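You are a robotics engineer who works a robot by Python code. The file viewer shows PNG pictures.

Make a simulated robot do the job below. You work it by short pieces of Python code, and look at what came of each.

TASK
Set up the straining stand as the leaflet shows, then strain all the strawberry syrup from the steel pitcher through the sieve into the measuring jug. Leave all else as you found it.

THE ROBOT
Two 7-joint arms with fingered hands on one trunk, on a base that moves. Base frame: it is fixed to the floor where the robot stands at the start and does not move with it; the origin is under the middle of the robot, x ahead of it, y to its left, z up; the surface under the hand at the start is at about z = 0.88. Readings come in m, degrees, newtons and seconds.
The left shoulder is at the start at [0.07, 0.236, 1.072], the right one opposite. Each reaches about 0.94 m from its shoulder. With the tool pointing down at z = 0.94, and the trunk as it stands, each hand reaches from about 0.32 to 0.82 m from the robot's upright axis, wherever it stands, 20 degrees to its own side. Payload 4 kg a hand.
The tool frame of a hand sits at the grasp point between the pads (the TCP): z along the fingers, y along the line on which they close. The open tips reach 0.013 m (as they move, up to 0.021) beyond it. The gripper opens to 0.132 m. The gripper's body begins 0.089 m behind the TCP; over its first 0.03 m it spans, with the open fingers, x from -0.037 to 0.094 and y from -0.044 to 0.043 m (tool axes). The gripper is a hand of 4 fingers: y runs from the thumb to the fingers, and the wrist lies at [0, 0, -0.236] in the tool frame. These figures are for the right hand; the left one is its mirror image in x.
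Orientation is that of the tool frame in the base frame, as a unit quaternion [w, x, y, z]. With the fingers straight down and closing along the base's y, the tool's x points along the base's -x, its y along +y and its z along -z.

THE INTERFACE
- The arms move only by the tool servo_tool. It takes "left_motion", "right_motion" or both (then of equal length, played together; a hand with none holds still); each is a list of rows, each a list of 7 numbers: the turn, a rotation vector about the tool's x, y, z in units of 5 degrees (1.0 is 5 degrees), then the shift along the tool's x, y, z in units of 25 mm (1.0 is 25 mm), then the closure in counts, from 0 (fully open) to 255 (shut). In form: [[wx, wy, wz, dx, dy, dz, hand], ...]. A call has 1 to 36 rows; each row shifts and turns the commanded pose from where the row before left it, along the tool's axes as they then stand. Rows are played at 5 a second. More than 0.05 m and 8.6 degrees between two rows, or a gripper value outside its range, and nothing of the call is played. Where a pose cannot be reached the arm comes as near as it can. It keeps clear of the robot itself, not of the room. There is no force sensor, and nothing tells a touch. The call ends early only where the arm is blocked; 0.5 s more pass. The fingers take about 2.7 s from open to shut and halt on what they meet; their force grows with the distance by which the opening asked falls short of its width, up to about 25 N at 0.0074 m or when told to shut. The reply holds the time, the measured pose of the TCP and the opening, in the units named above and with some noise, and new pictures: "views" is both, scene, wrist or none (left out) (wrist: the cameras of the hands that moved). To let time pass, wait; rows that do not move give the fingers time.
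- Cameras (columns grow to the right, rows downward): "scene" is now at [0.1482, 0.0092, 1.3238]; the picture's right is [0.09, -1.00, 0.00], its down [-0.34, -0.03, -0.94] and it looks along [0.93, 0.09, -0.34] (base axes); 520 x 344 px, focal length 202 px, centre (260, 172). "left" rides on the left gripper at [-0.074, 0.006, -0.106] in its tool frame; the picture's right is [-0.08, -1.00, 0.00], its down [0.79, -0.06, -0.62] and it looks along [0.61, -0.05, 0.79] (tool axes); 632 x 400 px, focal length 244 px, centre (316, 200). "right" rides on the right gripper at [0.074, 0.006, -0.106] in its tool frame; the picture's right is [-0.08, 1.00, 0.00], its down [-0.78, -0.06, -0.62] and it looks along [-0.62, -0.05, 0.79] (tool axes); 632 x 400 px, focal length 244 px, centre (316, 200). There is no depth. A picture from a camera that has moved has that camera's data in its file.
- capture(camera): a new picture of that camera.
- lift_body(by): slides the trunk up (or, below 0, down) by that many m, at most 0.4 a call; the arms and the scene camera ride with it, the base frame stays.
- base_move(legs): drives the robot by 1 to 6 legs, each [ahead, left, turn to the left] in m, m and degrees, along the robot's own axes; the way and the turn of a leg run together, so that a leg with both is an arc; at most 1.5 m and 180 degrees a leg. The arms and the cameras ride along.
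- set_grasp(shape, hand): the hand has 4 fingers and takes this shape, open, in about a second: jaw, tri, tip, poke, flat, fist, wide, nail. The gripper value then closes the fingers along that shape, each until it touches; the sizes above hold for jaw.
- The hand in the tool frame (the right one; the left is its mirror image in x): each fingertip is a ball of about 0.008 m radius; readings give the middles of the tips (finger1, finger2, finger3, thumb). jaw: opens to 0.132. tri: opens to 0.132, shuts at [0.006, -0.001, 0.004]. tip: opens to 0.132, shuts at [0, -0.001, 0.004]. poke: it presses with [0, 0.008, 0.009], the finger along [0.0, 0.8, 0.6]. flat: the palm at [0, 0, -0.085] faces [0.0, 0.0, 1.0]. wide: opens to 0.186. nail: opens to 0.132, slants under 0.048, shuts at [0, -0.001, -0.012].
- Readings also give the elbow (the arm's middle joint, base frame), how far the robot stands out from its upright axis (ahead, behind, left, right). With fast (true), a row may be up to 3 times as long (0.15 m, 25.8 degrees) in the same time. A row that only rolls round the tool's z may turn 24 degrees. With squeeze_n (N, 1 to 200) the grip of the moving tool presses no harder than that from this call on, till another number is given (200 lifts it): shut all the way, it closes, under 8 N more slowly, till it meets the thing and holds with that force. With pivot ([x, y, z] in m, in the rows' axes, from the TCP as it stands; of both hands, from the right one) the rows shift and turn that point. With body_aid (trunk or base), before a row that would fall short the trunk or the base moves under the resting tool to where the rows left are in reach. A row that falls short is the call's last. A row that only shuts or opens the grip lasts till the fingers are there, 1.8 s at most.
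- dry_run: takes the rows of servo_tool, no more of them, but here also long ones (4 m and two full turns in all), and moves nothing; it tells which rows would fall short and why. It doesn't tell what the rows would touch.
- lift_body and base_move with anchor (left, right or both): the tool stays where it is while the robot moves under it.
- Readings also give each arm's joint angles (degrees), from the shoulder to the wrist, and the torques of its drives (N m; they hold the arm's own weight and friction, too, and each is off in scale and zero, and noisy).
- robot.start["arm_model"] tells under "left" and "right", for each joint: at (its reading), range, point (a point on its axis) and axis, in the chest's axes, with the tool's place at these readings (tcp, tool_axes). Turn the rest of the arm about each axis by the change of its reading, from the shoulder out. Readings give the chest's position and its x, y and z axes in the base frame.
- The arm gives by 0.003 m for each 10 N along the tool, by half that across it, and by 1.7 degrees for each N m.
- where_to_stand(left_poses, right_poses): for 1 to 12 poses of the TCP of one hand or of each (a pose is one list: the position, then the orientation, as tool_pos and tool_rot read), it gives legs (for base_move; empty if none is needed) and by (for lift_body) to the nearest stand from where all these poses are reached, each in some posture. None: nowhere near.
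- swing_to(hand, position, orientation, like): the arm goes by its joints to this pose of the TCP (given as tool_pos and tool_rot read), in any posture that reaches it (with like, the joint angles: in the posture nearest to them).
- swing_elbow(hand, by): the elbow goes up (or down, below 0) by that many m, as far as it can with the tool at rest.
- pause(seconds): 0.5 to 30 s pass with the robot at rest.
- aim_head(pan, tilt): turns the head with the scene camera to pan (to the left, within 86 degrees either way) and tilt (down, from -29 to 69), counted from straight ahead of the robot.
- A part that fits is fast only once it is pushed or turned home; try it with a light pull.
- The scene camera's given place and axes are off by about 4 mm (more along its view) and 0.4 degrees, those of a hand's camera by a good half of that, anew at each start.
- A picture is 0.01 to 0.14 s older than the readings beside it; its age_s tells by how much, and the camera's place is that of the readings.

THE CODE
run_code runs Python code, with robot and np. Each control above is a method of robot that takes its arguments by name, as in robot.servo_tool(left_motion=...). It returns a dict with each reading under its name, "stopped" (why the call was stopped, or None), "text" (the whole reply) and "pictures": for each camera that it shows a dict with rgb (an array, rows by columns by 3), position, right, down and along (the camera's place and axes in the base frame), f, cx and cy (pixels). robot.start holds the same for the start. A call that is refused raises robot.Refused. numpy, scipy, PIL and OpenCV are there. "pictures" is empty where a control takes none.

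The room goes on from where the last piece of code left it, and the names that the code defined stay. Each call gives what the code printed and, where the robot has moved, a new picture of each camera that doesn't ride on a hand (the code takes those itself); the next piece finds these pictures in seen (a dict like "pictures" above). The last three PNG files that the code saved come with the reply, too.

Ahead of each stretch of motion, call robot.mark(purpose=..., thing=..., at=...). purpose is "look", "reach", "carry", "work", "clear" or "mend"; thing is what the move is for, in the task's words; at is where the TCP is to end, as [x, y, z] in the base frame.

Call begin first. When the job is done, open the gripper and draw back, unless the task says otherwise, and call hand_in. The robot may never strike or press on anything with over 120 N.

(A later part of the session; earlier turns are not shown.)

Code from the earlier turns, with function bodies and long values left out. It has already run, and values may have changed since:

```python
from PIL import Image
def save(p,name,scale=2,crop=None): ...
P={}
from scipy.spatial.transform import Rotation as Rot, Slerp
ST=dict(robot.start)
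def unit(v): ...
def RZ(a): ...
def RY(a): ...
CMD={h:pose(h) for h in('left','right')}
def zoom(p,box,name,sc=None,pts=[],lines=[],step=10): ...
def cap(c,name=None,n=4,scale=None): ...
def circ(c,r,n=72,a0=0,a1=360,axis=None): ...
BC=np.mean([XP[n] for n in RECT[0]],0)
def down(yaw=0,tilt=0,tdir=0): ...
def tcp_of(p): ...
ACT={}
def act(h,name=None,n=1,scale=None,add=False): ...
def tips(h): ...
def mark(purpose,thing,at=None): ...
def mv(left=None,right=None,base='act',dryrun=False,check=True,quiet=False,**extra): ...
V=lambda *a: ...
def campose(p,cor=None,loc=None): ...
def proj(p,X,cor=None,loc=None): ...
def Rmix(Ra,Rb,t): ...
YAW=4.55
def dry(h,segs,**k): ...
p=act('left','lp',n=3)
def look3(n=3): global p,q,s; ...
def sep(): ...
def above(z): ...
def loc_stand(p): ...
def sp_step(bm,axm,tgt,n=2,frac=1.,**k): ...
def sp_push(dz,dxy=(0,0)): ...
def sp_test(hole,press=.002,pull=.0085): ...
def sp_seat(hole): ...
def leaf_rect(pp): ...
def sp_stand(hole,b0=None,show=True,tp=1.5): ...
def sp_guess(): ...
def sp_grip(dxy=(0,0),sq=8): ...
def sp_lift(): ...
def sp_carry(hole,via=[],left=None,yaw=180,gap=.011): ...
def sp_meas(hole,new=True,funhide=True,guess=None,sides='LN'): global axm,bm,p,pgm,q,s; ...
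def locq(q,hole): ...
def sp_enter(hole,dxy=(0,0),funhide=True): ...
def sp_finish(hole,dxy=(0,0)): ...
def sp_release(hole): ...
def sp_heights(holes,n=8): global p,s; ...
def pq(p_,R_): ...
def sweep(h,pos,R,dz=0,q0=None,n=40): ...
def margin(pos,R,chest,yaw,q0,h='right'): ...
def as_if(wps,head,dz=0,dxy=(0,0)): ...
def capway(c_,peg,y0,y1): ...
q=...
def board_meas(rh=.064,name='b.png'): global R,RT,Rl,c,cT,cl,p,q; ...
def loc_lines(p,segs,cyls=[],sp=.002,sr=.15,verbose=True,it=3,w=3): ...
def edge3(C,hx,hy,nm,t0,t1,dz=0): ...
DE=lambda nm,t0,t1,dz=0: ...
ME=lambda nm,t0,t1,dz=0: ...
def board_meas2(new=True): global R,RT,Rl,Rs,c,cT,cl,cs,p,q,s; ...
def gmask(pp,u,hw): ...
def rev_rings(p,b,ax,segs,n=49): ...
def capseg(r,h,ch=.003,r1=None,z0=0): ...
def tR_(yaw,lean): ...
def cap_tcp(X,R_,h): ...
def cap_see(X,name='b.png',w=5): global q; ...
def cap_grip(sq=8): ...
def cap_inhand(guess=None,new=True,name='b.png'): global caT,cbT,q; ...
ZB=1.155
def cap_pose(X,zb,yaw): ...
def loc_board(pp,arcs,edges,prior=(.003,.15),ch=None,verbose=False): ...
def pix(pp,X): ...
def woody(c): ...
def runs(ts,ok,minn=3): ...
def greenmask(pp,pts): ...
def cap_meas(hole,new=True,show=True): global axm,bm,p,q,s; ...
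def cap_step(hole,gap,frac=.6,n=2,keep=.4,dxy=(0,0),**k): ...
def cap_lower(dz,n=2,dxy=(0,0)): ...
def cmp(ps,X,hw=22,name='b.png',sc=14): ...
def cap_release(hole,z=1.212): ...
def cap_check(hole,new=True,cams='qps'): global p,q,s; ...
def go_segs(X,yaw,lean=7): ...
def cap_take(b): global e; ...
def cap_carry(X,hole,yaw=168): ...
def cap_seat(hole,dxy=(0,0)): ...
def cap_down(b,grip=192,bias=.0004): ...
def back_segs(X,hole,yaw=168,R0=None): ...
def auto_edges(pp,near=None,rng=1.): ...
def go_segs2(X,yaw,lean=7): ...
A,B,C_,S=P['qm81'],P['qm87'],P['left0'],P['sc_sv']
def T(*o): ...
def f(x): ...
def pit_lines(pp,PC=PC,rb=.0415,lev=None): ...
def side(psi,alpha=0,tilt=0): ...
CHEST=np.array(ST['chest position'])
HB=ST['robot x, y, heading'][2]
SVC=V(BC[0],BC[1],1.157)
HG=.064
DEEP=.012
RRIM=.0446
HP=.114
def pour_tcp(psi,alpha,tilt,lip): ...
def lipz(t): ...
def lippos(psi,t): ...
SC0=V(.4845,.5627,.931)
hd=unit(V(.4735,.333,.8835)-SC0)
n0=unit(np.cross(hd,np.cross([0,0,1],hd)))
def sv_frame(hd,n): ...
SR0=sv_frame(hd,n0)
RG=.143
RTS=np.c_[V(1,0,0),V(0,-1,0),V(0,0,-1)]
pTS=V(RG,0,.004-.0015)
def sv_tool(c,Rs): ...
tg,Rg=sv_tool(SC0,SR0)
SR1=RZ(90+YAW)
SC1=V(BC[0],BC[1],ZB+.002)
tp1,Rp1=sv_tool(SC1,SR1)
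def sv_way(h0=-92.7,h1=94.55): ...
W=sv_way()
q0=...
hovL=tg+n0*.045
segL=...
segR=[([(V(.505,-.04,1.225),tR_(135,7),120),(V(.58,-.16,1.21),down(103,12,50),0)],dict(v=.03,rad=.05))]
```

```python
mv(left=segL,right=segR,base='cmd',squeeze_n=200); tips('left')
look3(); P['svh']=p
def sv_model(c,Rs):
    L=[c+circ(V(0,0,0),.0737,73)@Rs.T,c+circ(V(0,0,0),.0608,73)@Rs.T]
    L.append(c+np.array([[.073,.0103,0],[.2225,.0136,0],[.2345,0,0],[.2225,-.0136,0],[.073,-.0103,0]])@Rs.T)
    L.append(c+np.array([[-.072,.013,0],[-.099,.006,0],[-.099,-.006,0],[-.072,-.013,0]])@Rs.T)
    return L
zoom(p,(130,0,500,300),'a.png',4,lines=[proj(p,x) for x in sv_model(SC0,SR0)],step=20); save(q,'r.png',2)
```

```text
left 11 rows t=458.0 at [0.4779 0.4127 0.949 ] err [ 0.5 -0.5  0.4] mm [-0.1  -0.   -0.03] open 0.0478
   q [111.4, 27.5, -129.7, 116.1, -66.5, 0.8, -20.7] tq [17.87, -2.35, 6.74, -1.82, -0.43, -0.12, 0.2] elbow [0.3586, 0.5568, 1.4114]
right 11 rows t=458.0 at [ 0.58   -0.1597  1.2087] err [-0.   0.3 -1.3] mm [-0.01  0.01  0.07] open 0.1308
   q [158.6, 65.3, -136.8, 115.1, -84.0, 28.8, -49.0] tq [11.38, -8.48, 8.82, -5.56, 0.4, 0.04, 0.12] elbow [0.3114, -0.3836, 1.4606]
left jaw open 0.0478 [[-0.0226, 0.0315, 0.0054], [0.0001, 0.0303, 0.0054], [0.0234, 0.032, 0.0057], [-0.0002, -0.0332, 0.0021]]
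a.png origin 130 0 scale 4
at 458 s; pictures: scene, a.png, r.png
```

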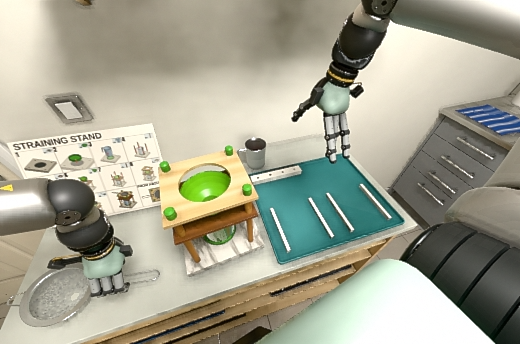

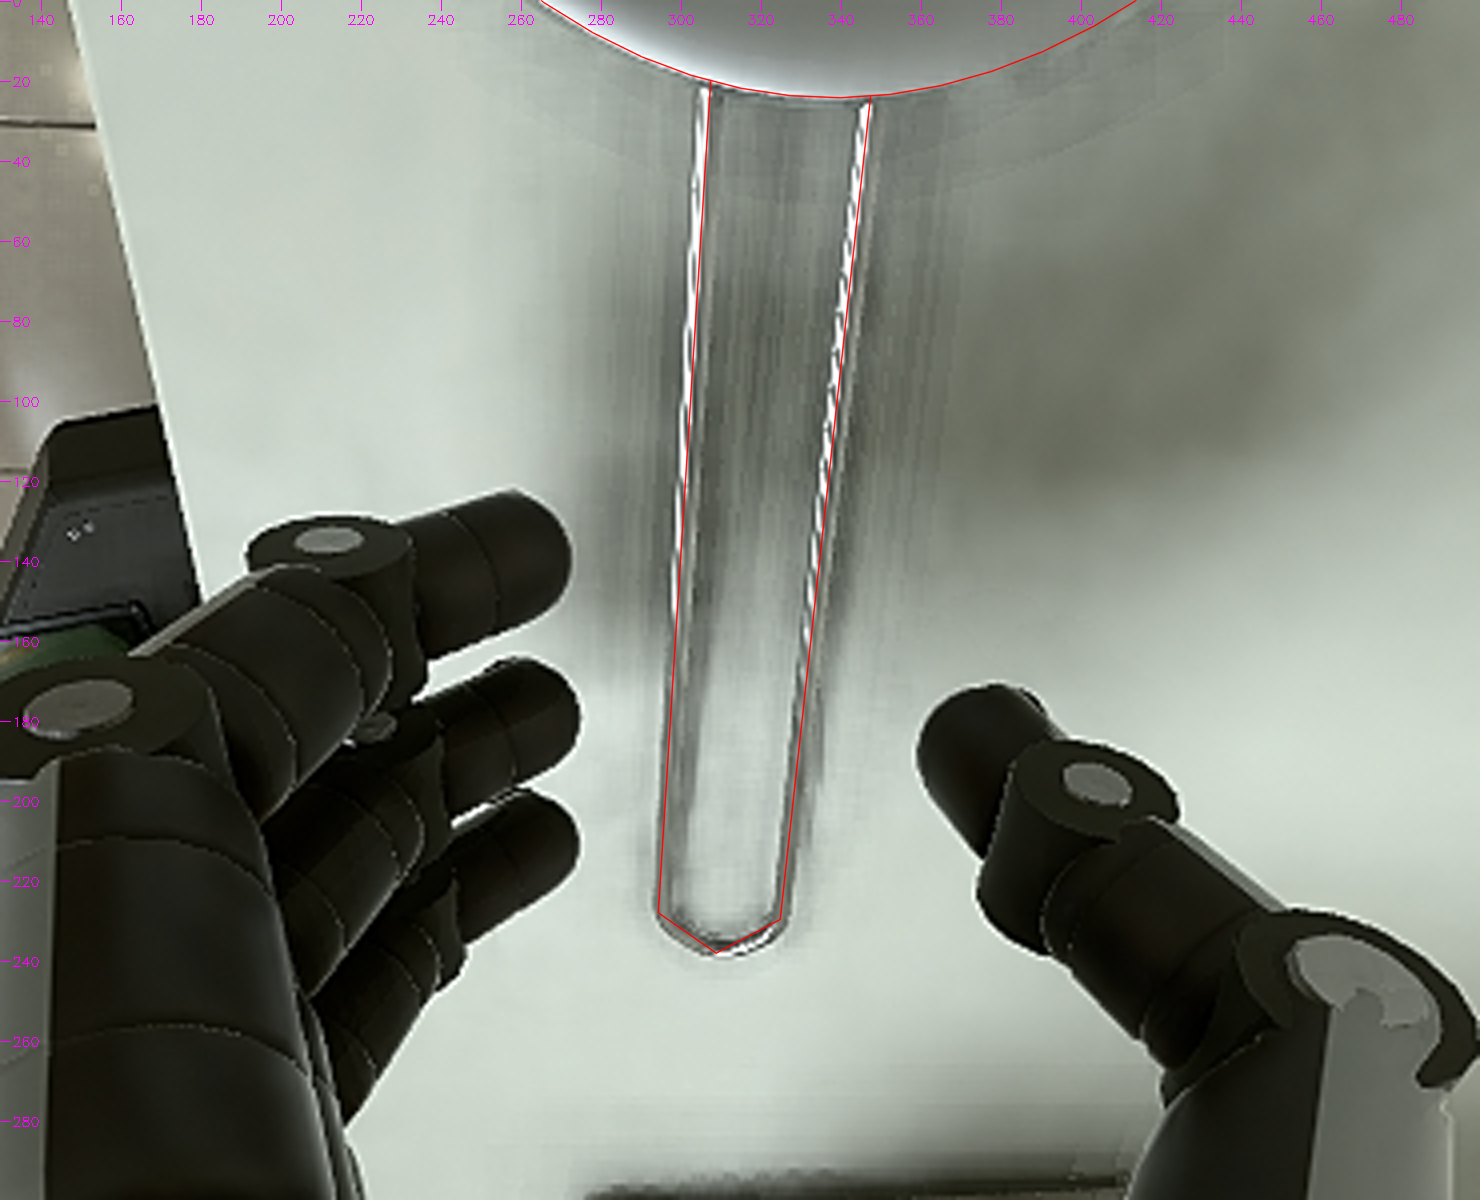

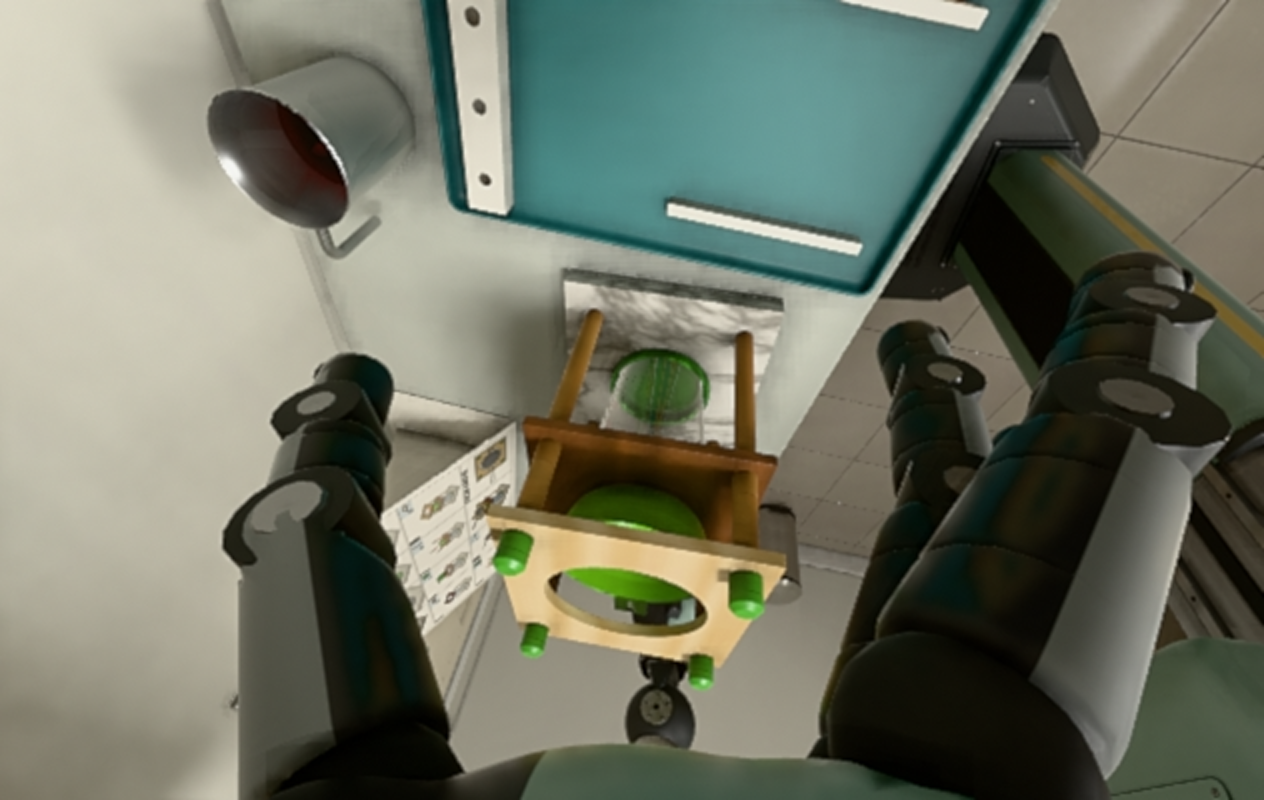

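```python
tg2=tg+n0*.0005
mark('reach','sieve',tg2)
mv(left=[([(tg2-[.0003,-.0003,0],Rg,180)],dict(n=4))],base='cmd'); tips('left')
p=act('left','svg',n=4); p['loc']=np.zeros(6); s=cap('scene','sc',n=6)
T_=np.array(ST['left_fingertips']); tp,tR=ACT['left']
for t in T_: print('tip in sieve frame',((SR0.T@(tp+tR@t-SC0))*1000).round(1),'z',round((tp+tR@t)[2],4))
zoom(p,(180,0,450,300),'a.png',4,lines=[proj(p,x) for x in sv_model(SC0,SR0)],step=20); zoom(s,(60,240,175,330),'b.png',12);
```

```text
left 4 rows t=459.3 at [0.4768 0.4221 0.9047] err [-0.7 -0.4 -0.3] mm [-0.09  0.18 -0.13] open 0.0371
   q [103.8, 28.6, -129.3, 112.3, -66.0, -5.1, -23.8] tq [18.89, -1.26, 7.0, -0.38, -0.31, -0.09, 0.32] elbow [0.362, 0.5672, 1.3739]
left jaw open 0.0371 [[-0.0233, 0.0268, 0.0049], [0.0002, 0.0271, 0.0055], [0.0226, 0.0282, 0.0049], [-0.0008, -0.027, 0.0035]]
tip in sieve frame [119.8 -27.7  -2.1] z 0.9047
tip in sieve frame [143.3 -28.1  -2.7] z 0.8994
tip in sieve frame [165.7 -29.3  -2.1] z 0.8955
tip in sieve frame [142.5  26.   -0.8] z 0.9014
a.png origin 180 0 scale 4
b.png origin 60 240 scale 12
at 459 s; pictures: scene, a.png, b.png
```

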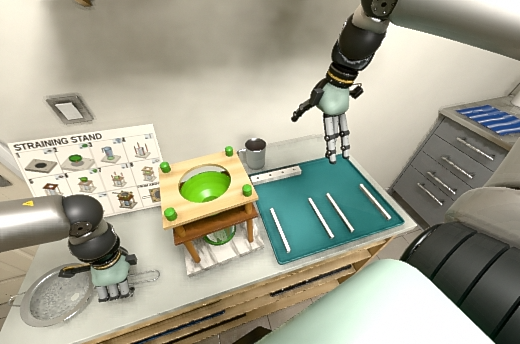

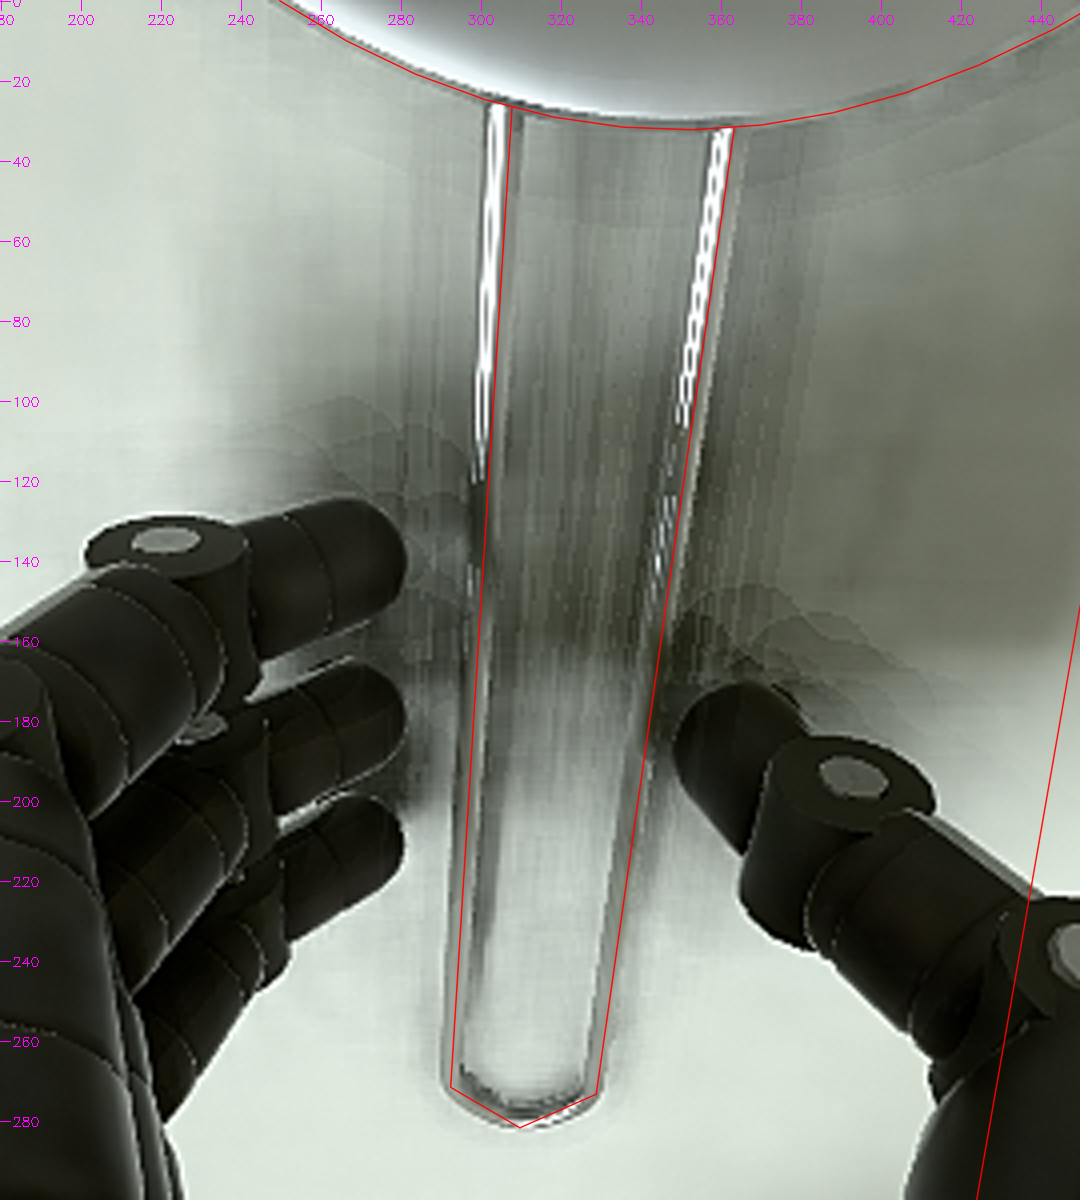

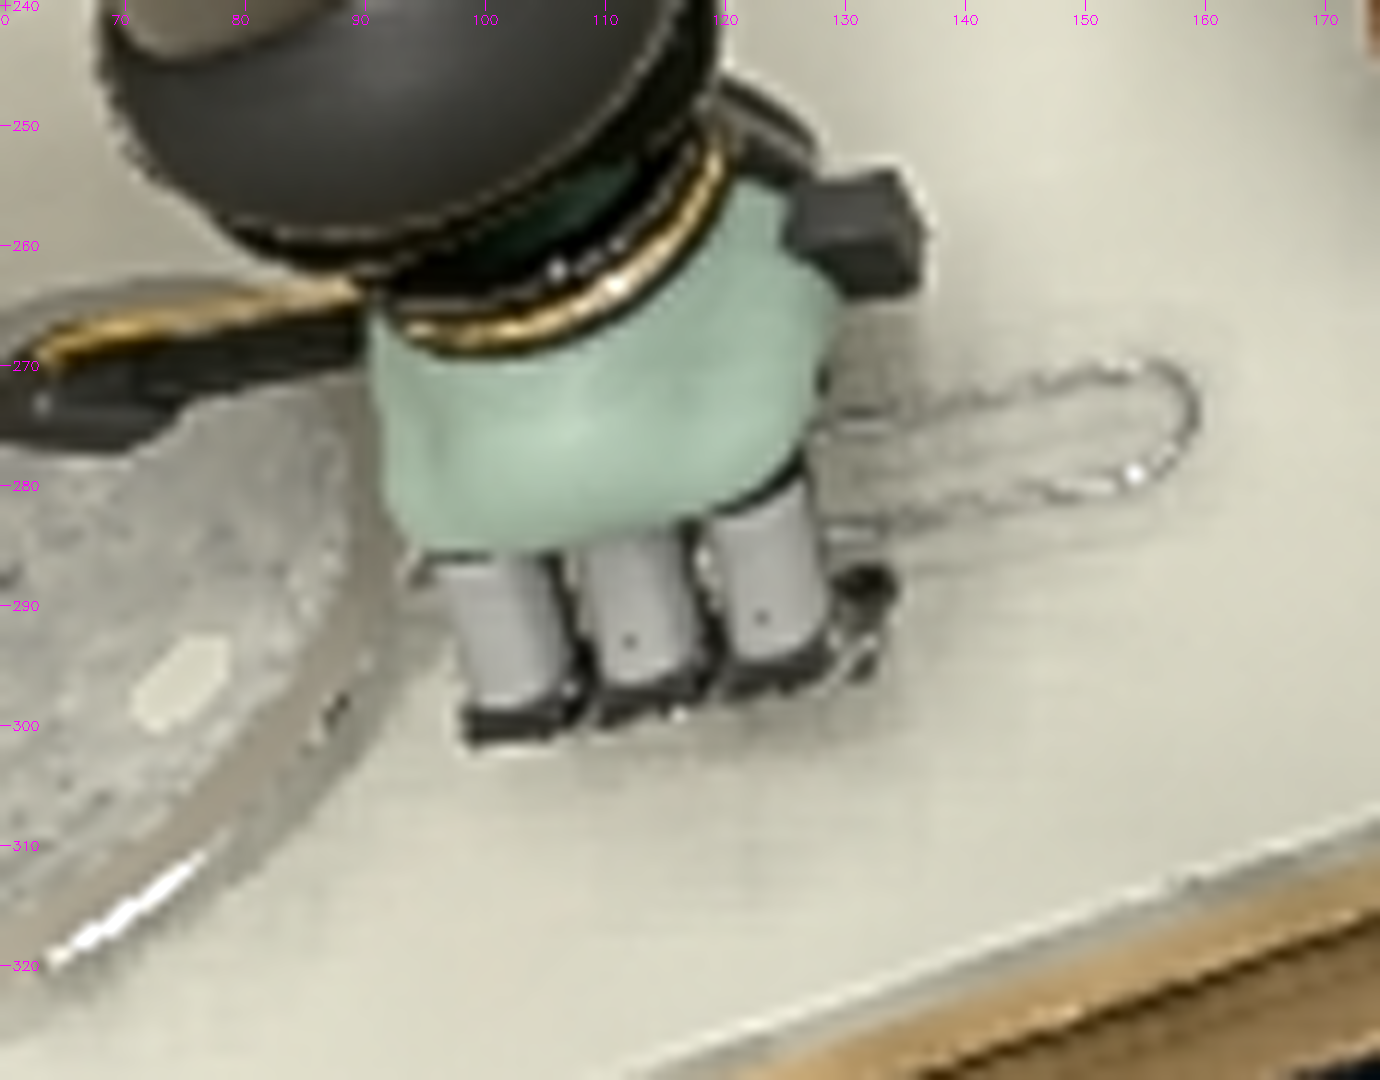

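```python
p0=CMD['left'][0]
mv(left=[([(p0+[.0018,0,0],None,196)],dict(n=1)),255,255],base='cmd',squeeze_n=15); tips('left')
p=act('left','svg2',n=4); p['loc']=np.zeros(6); s=cap('scene','sc',n=6)
zoom(p,(180,0,450,300),'a.png',4,lines=[proj(p,x) for x in sv_model(SC0,SR0)],step=20); zoom(s,(0,240,175,335),'b.png',9,lines=[proj(s,x) for x in sv_model(SC0,SR0)]);
```

```text
left 3 rows t=460.9 at [0.4802 0.4214 0.9052] err [ 0.9 -1.1  0.2] mm [-0.22  0.06 -0.02] open 0.0234
   q [103.9, 28.5, -129.2, 112.0, -66.0, -4.9, -23.9] tq [18.18, -1.89, 7.28, -0.56, -0.38, -0.09, 0.26] elbow [0.3663, 0.5644, 1.3744]
left jaw open 0.0234 [[-0.0237, 0.0185, 0.0052], [-0.0005, 0.0192, 0.0056], [0.0225, 0.0194, 0.0049], [0.0003, -0.0201, 0.0032]]
a.png origin 180 0 scale 4
b.png origin 0 240 scale 9
at 461 s; pictures: scene, a.png, b.png
```

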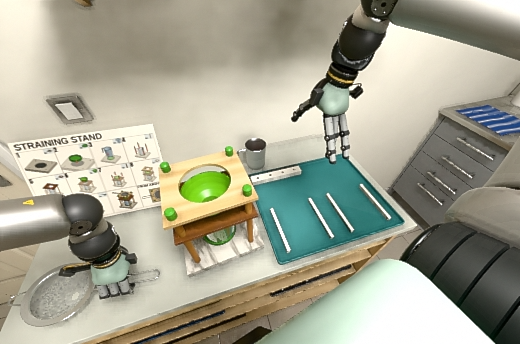

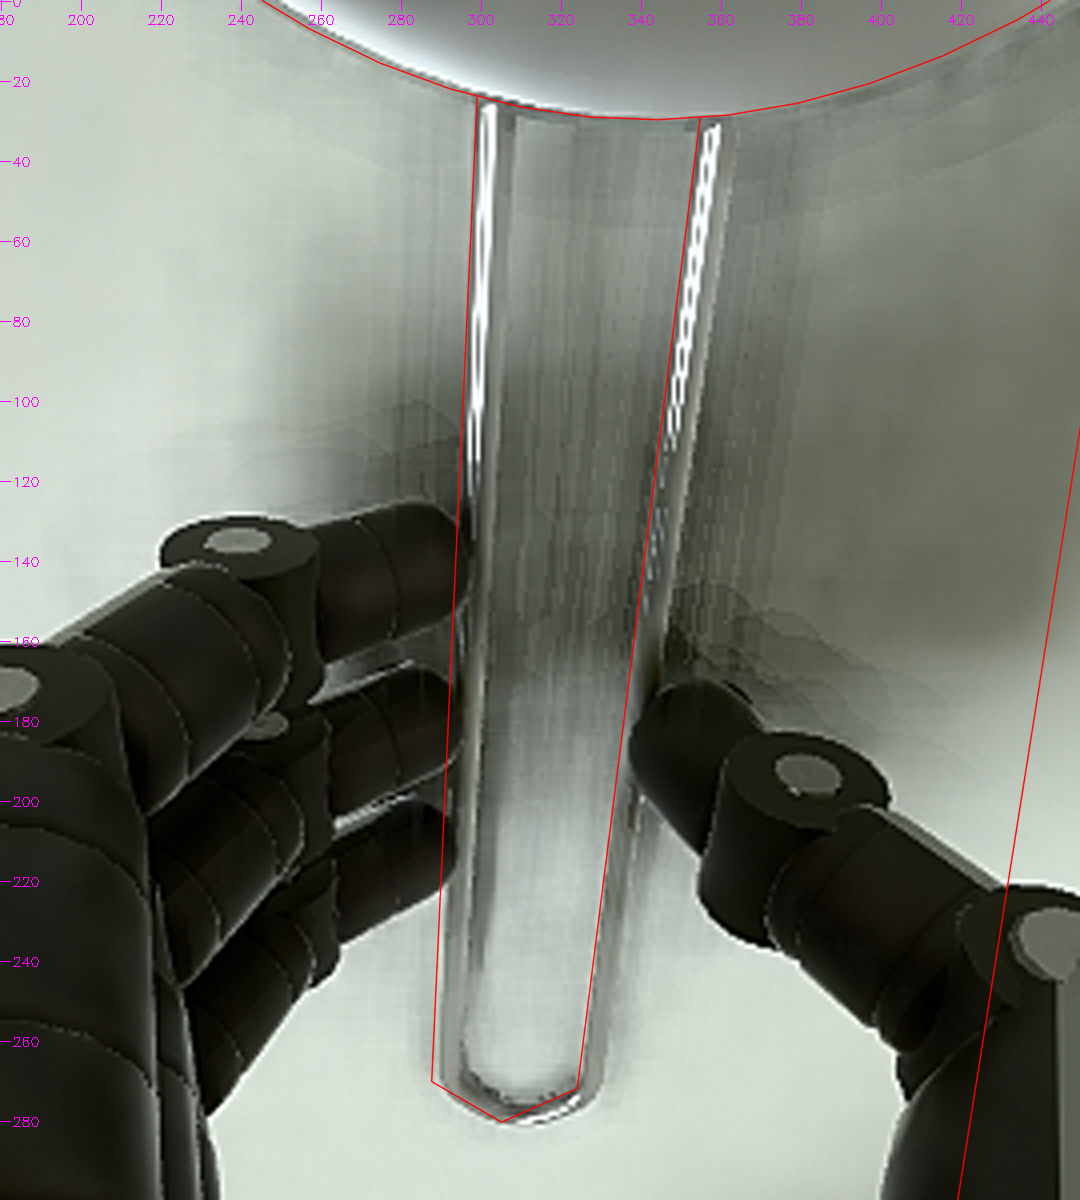

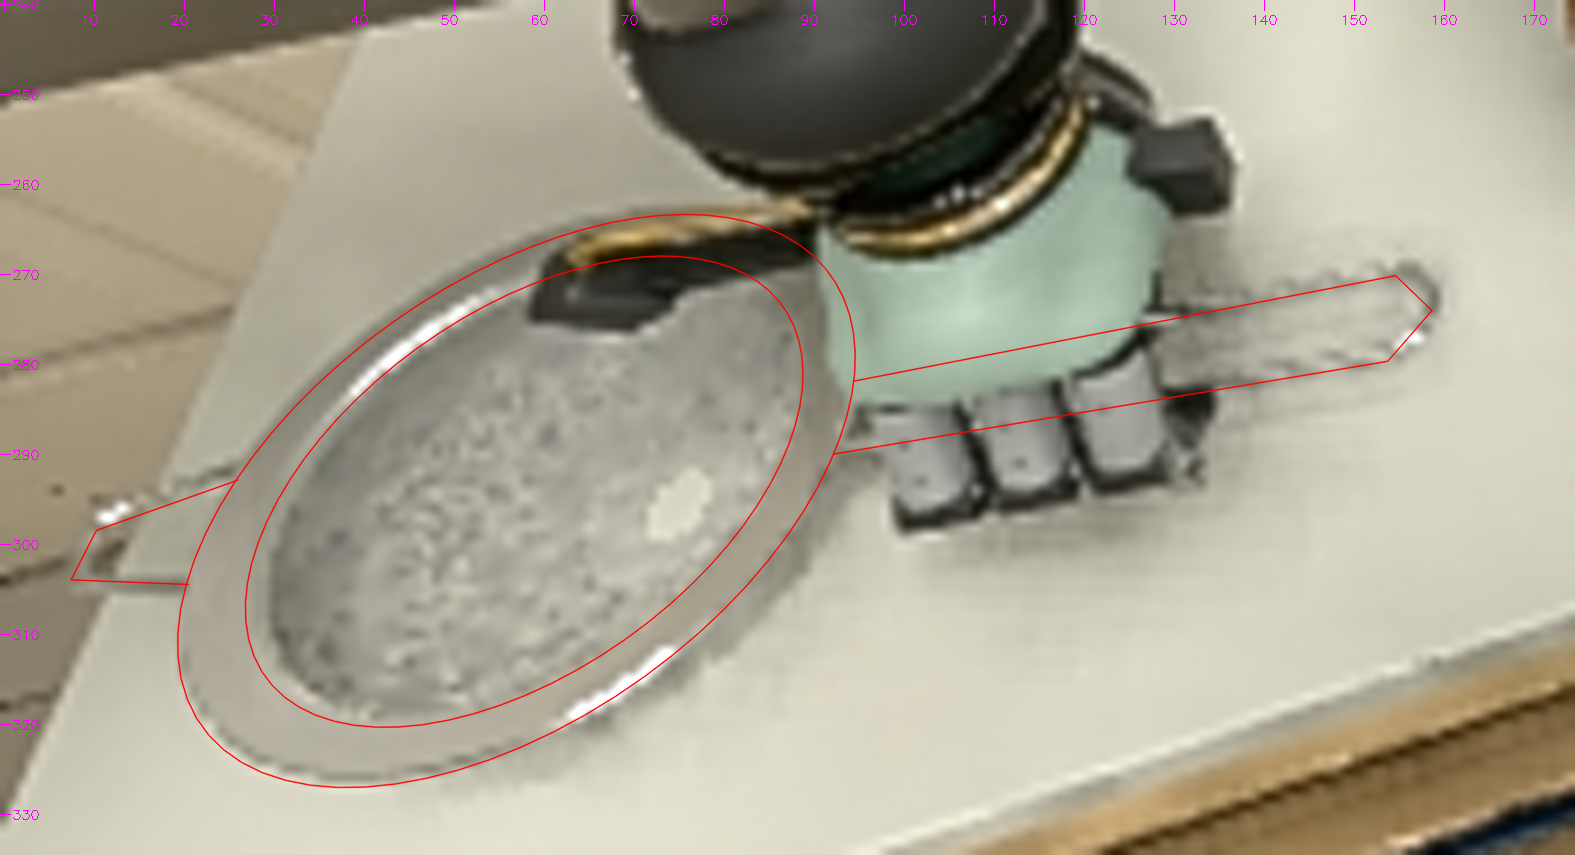

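```python
p0=CMD['left'][0]; mark('carry','sieve',tp1)
tpG,tRG=ACT['left']; svT=tRG.T@(SC0+[.002,0,0]-tpG); svR=tRG.T@SR0
mv(left=[([(p0+[0,0,.024],)],dict(n=3,ease=False))],base='cmd'); tips('left')
p=act('left','svg3',n=4); p['loc']=np.zeros(6); s=cap('scene','sc',n=6)
def sv_now(): 
    tp,tR=ACT['left']; return tp+tR@svT,tR@svR
c_,Rs=sv_now()
zoom(p,(180,0,450,300),'a.png',4,lines=[proj(p,x) for x in sv_model(c_,Rs)],step=20); zoom(s,(0,230,175,335),'b.png',9,lines=[proj(s,x) for x in sv_model(c_,Rs)]);
```

```text
left 3 rows t=462.0 at [0.4793 0.4234 0.9291] err [-0.   0.9  0.1] mm [-0.18  0.02 -0.1 ] open 0.0078
   q [106.7, 29.7, -127.9, 114.0, -68.0, -2.7, -23.5] tq [18.56, -1.37, 7.25, -0.72, -0.49, -0.15, 0.34] elbow [0.3578, 0.5687, 1.3887]
left jaw open 0.0078 [[-0.0225, 0.0114, 0.005], [-0.0001, 0.0117, 0.0046], [0.0234, 0.0117, 0.0054], [-0.0002, -0.0123, 0.0031]]
a.png origin 180 0 scale 4
b.png origin 0 230 scale 9
at 462 s; pictures: scene, a.png, b.png
```

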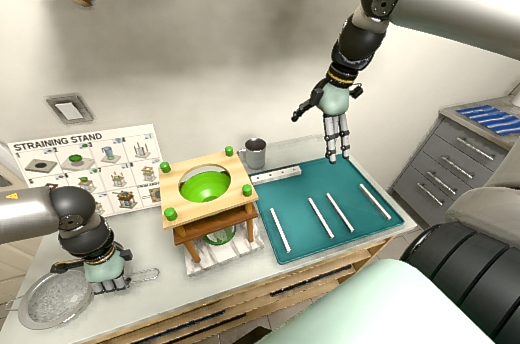

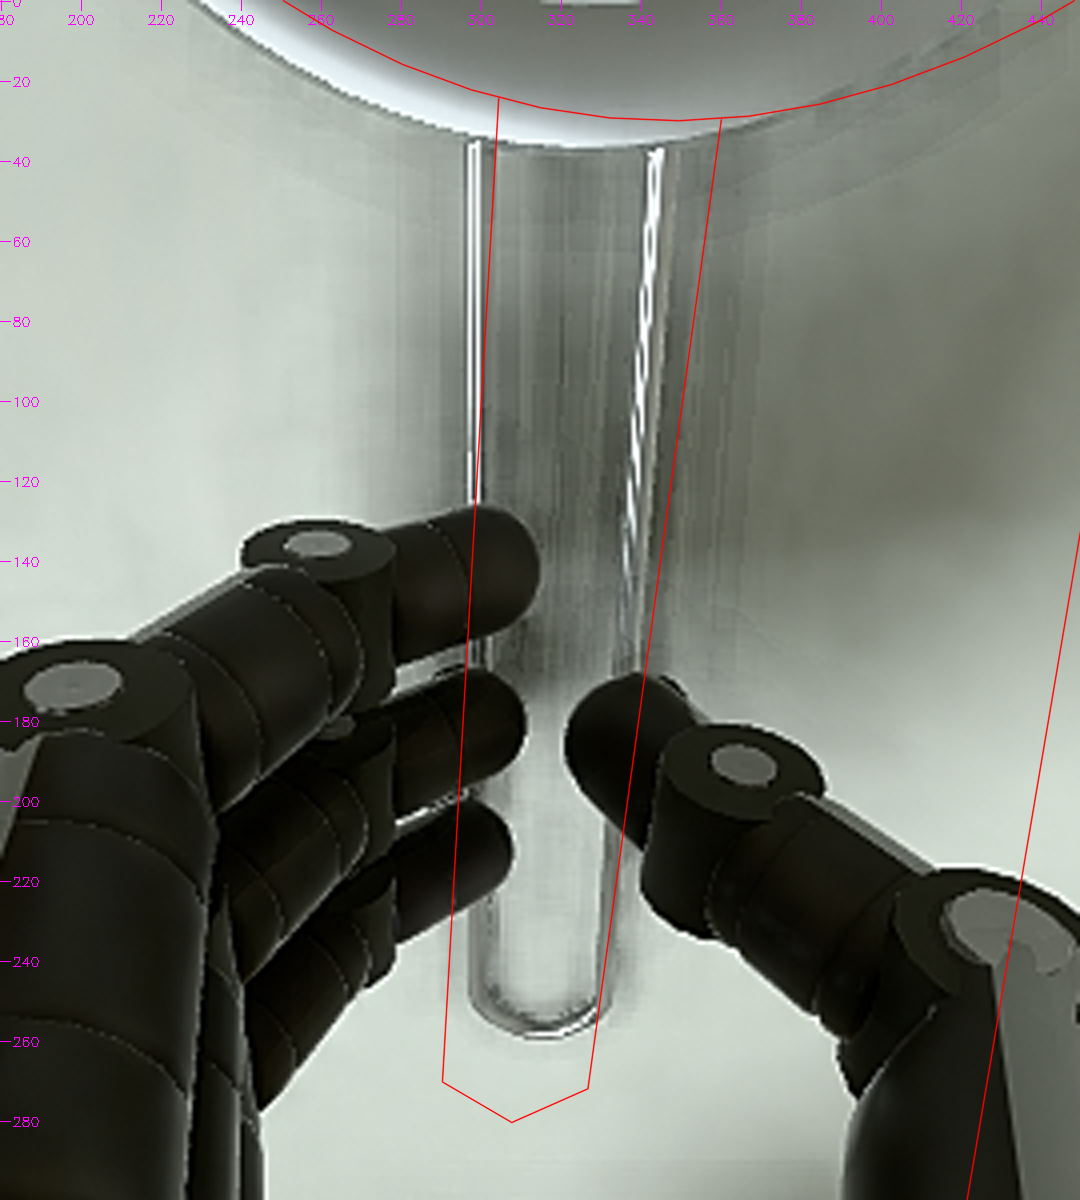

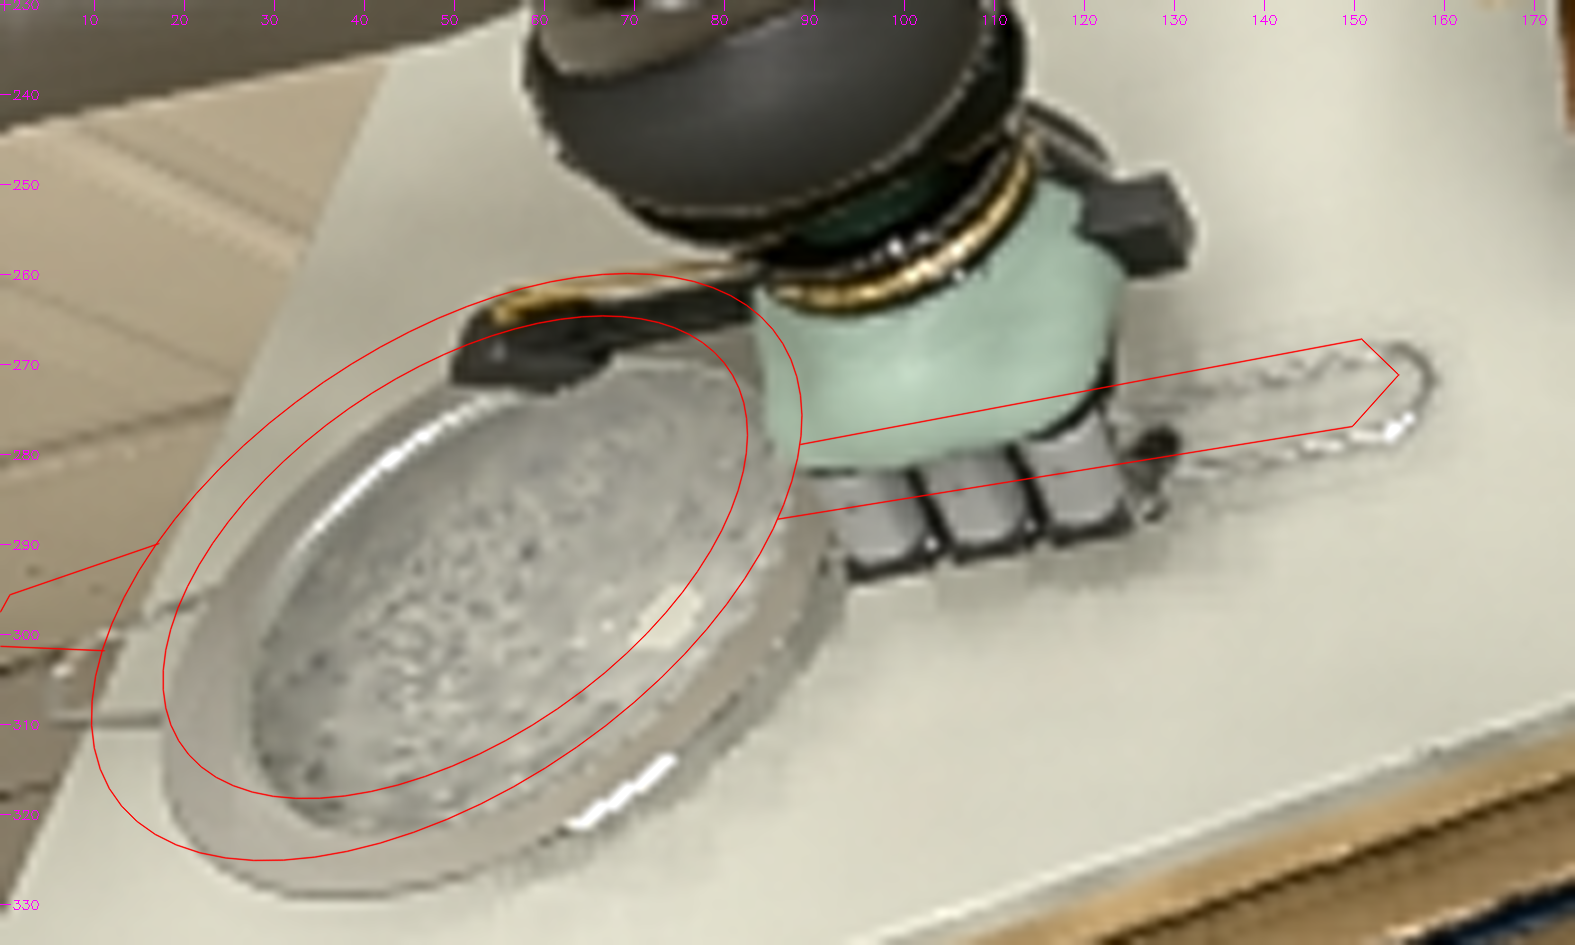

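```python
def ballouts(pp,h='left'):
    tp,tR=tcp_of(pp); o=campose(pp)[0]; L=[]
    for t in np.array(pp['st'][h+'_fingertips']):
        X=tp+tR@t; L.append(proj(pp,circ(X,.008,37,axis=unit(X-o))))
    return L
ims=[zoom(P['svh'],(285,210,335,250),None,15,step=5),zoom(P['svg'],(285,250,335,290),None,15,step=5)]
ims2=[zoom(P['svh'],(295,12,370,52),None,10,step=5),zoom(P['svg'],(295,15,370,55),None,10,step=5)]
Image.fromarray(np.vstack([np.hstack(ims),np.hstack(ims2)])).save('a.png')
pp=P['svg2']; im=pp['rgb'].copy(); pp2=dict(pp); pp2['rgb']=(255*(im/255.)**.55).astype(np.uint8)
zoom(pp2,(255,115,375,235),'b.png',10,lines=ballouts(pp));
```

```text
b.png origin 255 115 scale 10
at 462 s; pictures: a.png, b.png
```

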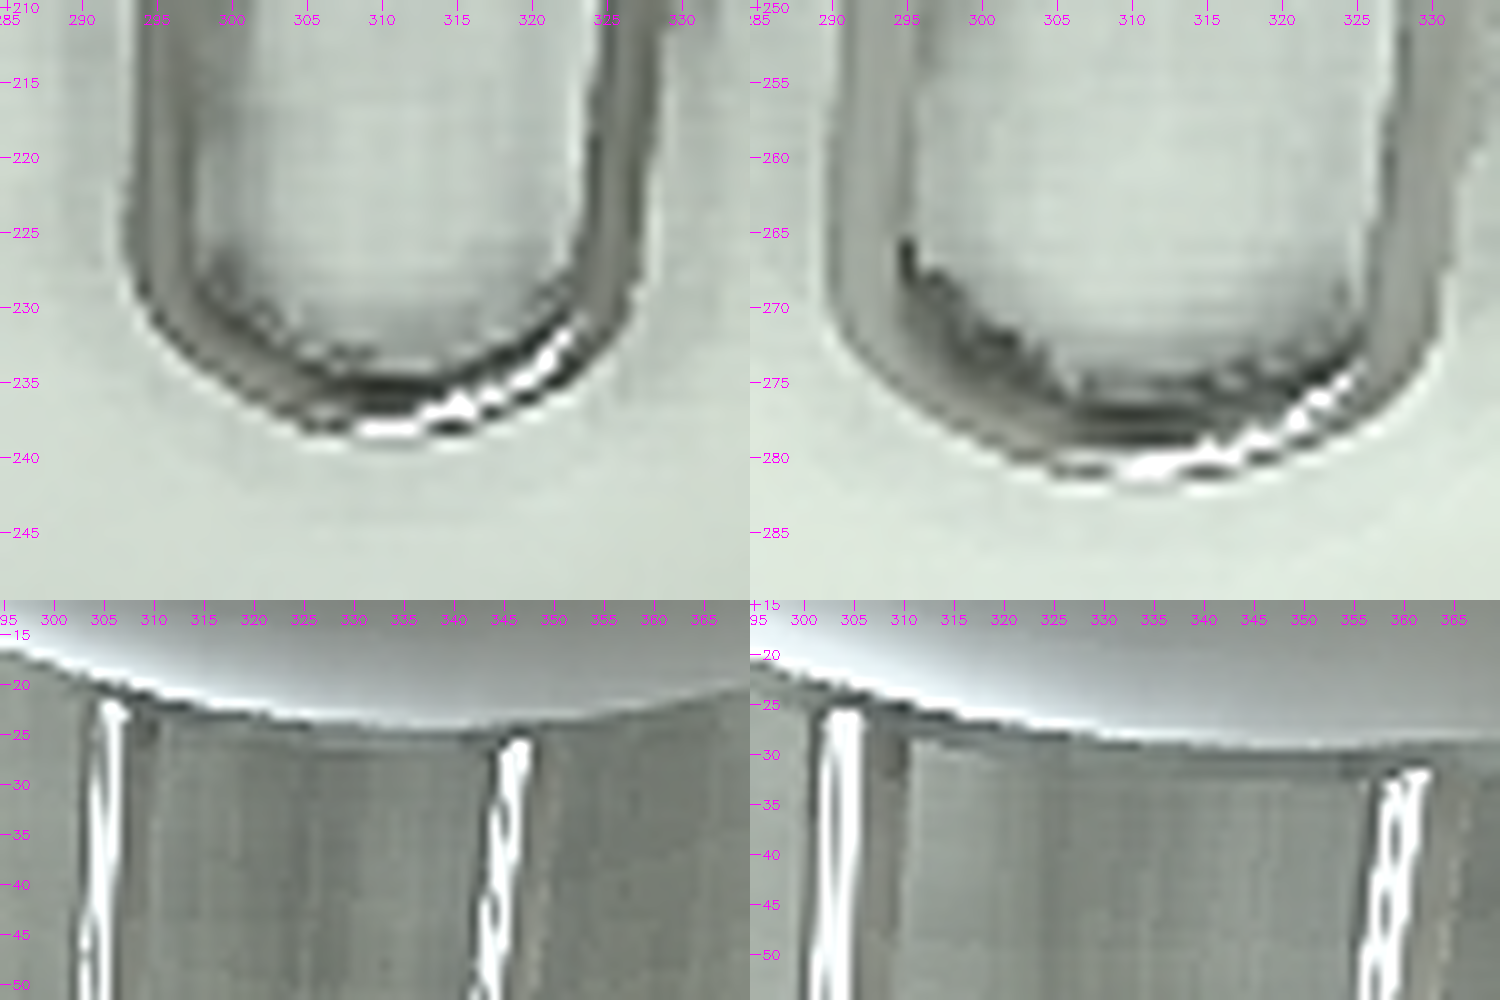

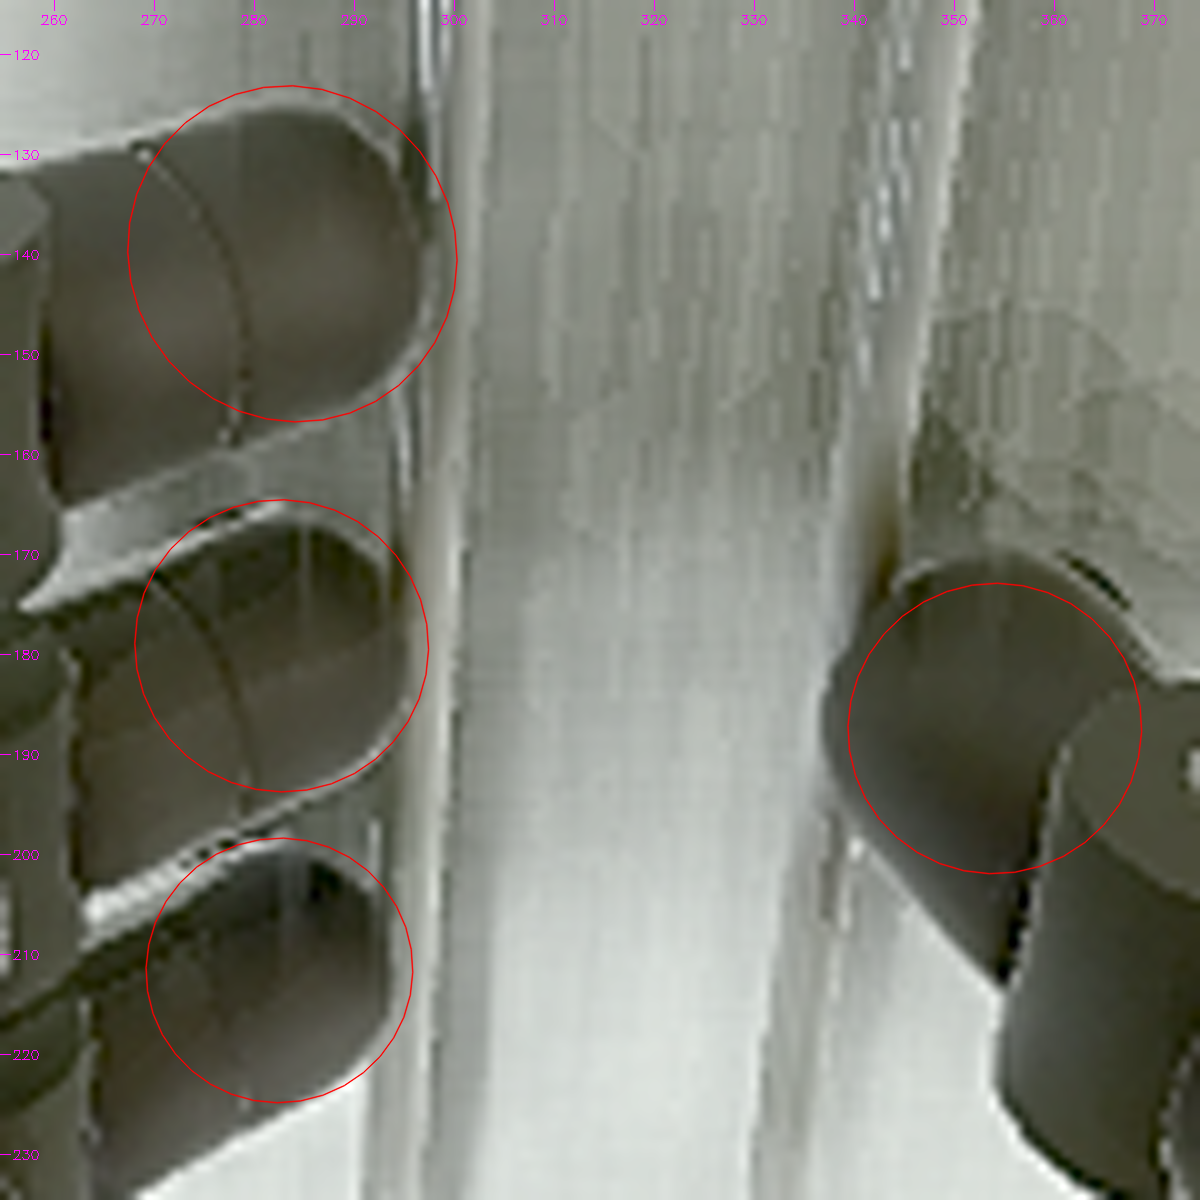

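```python
H1,H2=P['svh'],P['svg']
E0=T((A,218,77),(B,253.5,175),(C_,261,95),(S,159,274),(H1,310.7,236.7),(H2,311.2,279.1)); print('end',E0)
print('end, left only',T((C_,261,95),(H1,310.7,236.7),(H2,311.2,279.1)))
F0=T((A,76,76.3),(B,150,182.5),(C_,118,75.3),(S,94.5,281),(H1,346.9,24.5),(H2,362.2,30)); print('far root',F0)
N0=T((A,87,94.7),(B,155.5,193.5),(C_,124,93.5),(S,92.5,288.8),(H1,306.7,20.5),(H2,305.7,24.3)); print('near root',N0)
print('far root left only',T((C_,118,75.3),(H1,346.9,24.5),(H2,362.2,30)),'near',T((C_,124,93.5),(H1,306.7,20.5),(H2,305.7,24.3)))
p=act('left','svg4',n=5); p['loc']=np.zeros(6); s=cap('scene','sc_sv2',n=8); s['loc']=np.zeros(6); tips('left')
ims=[zoom(p,(290,230,340,270),None,15,step=5),zoom(p,(287,22,362,62),None,10,step=5)[:400]]
ims[1]=np.vstack([ims[1],np.zeros((200,750,3),np.uint8)])
Image.fromarray(np.hstack(ims)).save('a.png'); zoom(s,(0,245,175,340),'b.png',10);
```

```text
end (array([0.4733, 0.3337, 0.8827]), [[-0.1, -1.6], [-0.4, -0.7], [-0.1, -0.2], [-0.2, -0.2], [-2.4, 0.2], [-2.0, 1.2]])
end, left only (array([0.4745, 0.3339, 0.8825]), [[-0.3, -1.2], [-1.1, -0.1], [-0.5, 0.8]])
far root (array([0.4922, 0.4914, 0.9136]), [[0.6, 0.3], [-0.1, 1.0], [-1.0, -1.4], [0.5, 0.4], [1.3, -1.3], [2.0, 0.7]])
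near root (array([0.4714, 0.492 , 0.9146]), [[0.3, 0.1], [-0.1, 0.7], [-0.8, -0.3], [0.2, 0.6], [1.7, -0.6], [3.5, 2.1]])
far root left only (array([0.4913, 0.4911, 0.9138]), [[-0.5, -0.4], [-0.5, -0.6], [-0.5, 1.7]]) near (array([0.4703, 0.4926, 0.9127]), [[0.1, 0.1], [-0.3, -1.1], [0.8, 1.3]])
left jaw open 0.0078 [[-0.0225, 0.0114, 0.005], [-0.0001, 0.0117, 0.0046], [0.0234, 0.0117, 0.0054], [-0.0002, -0.0123, 0.0031]]
b.png origin 0 245 scale 10
at 462 s; pictures: a.png, b.png
```

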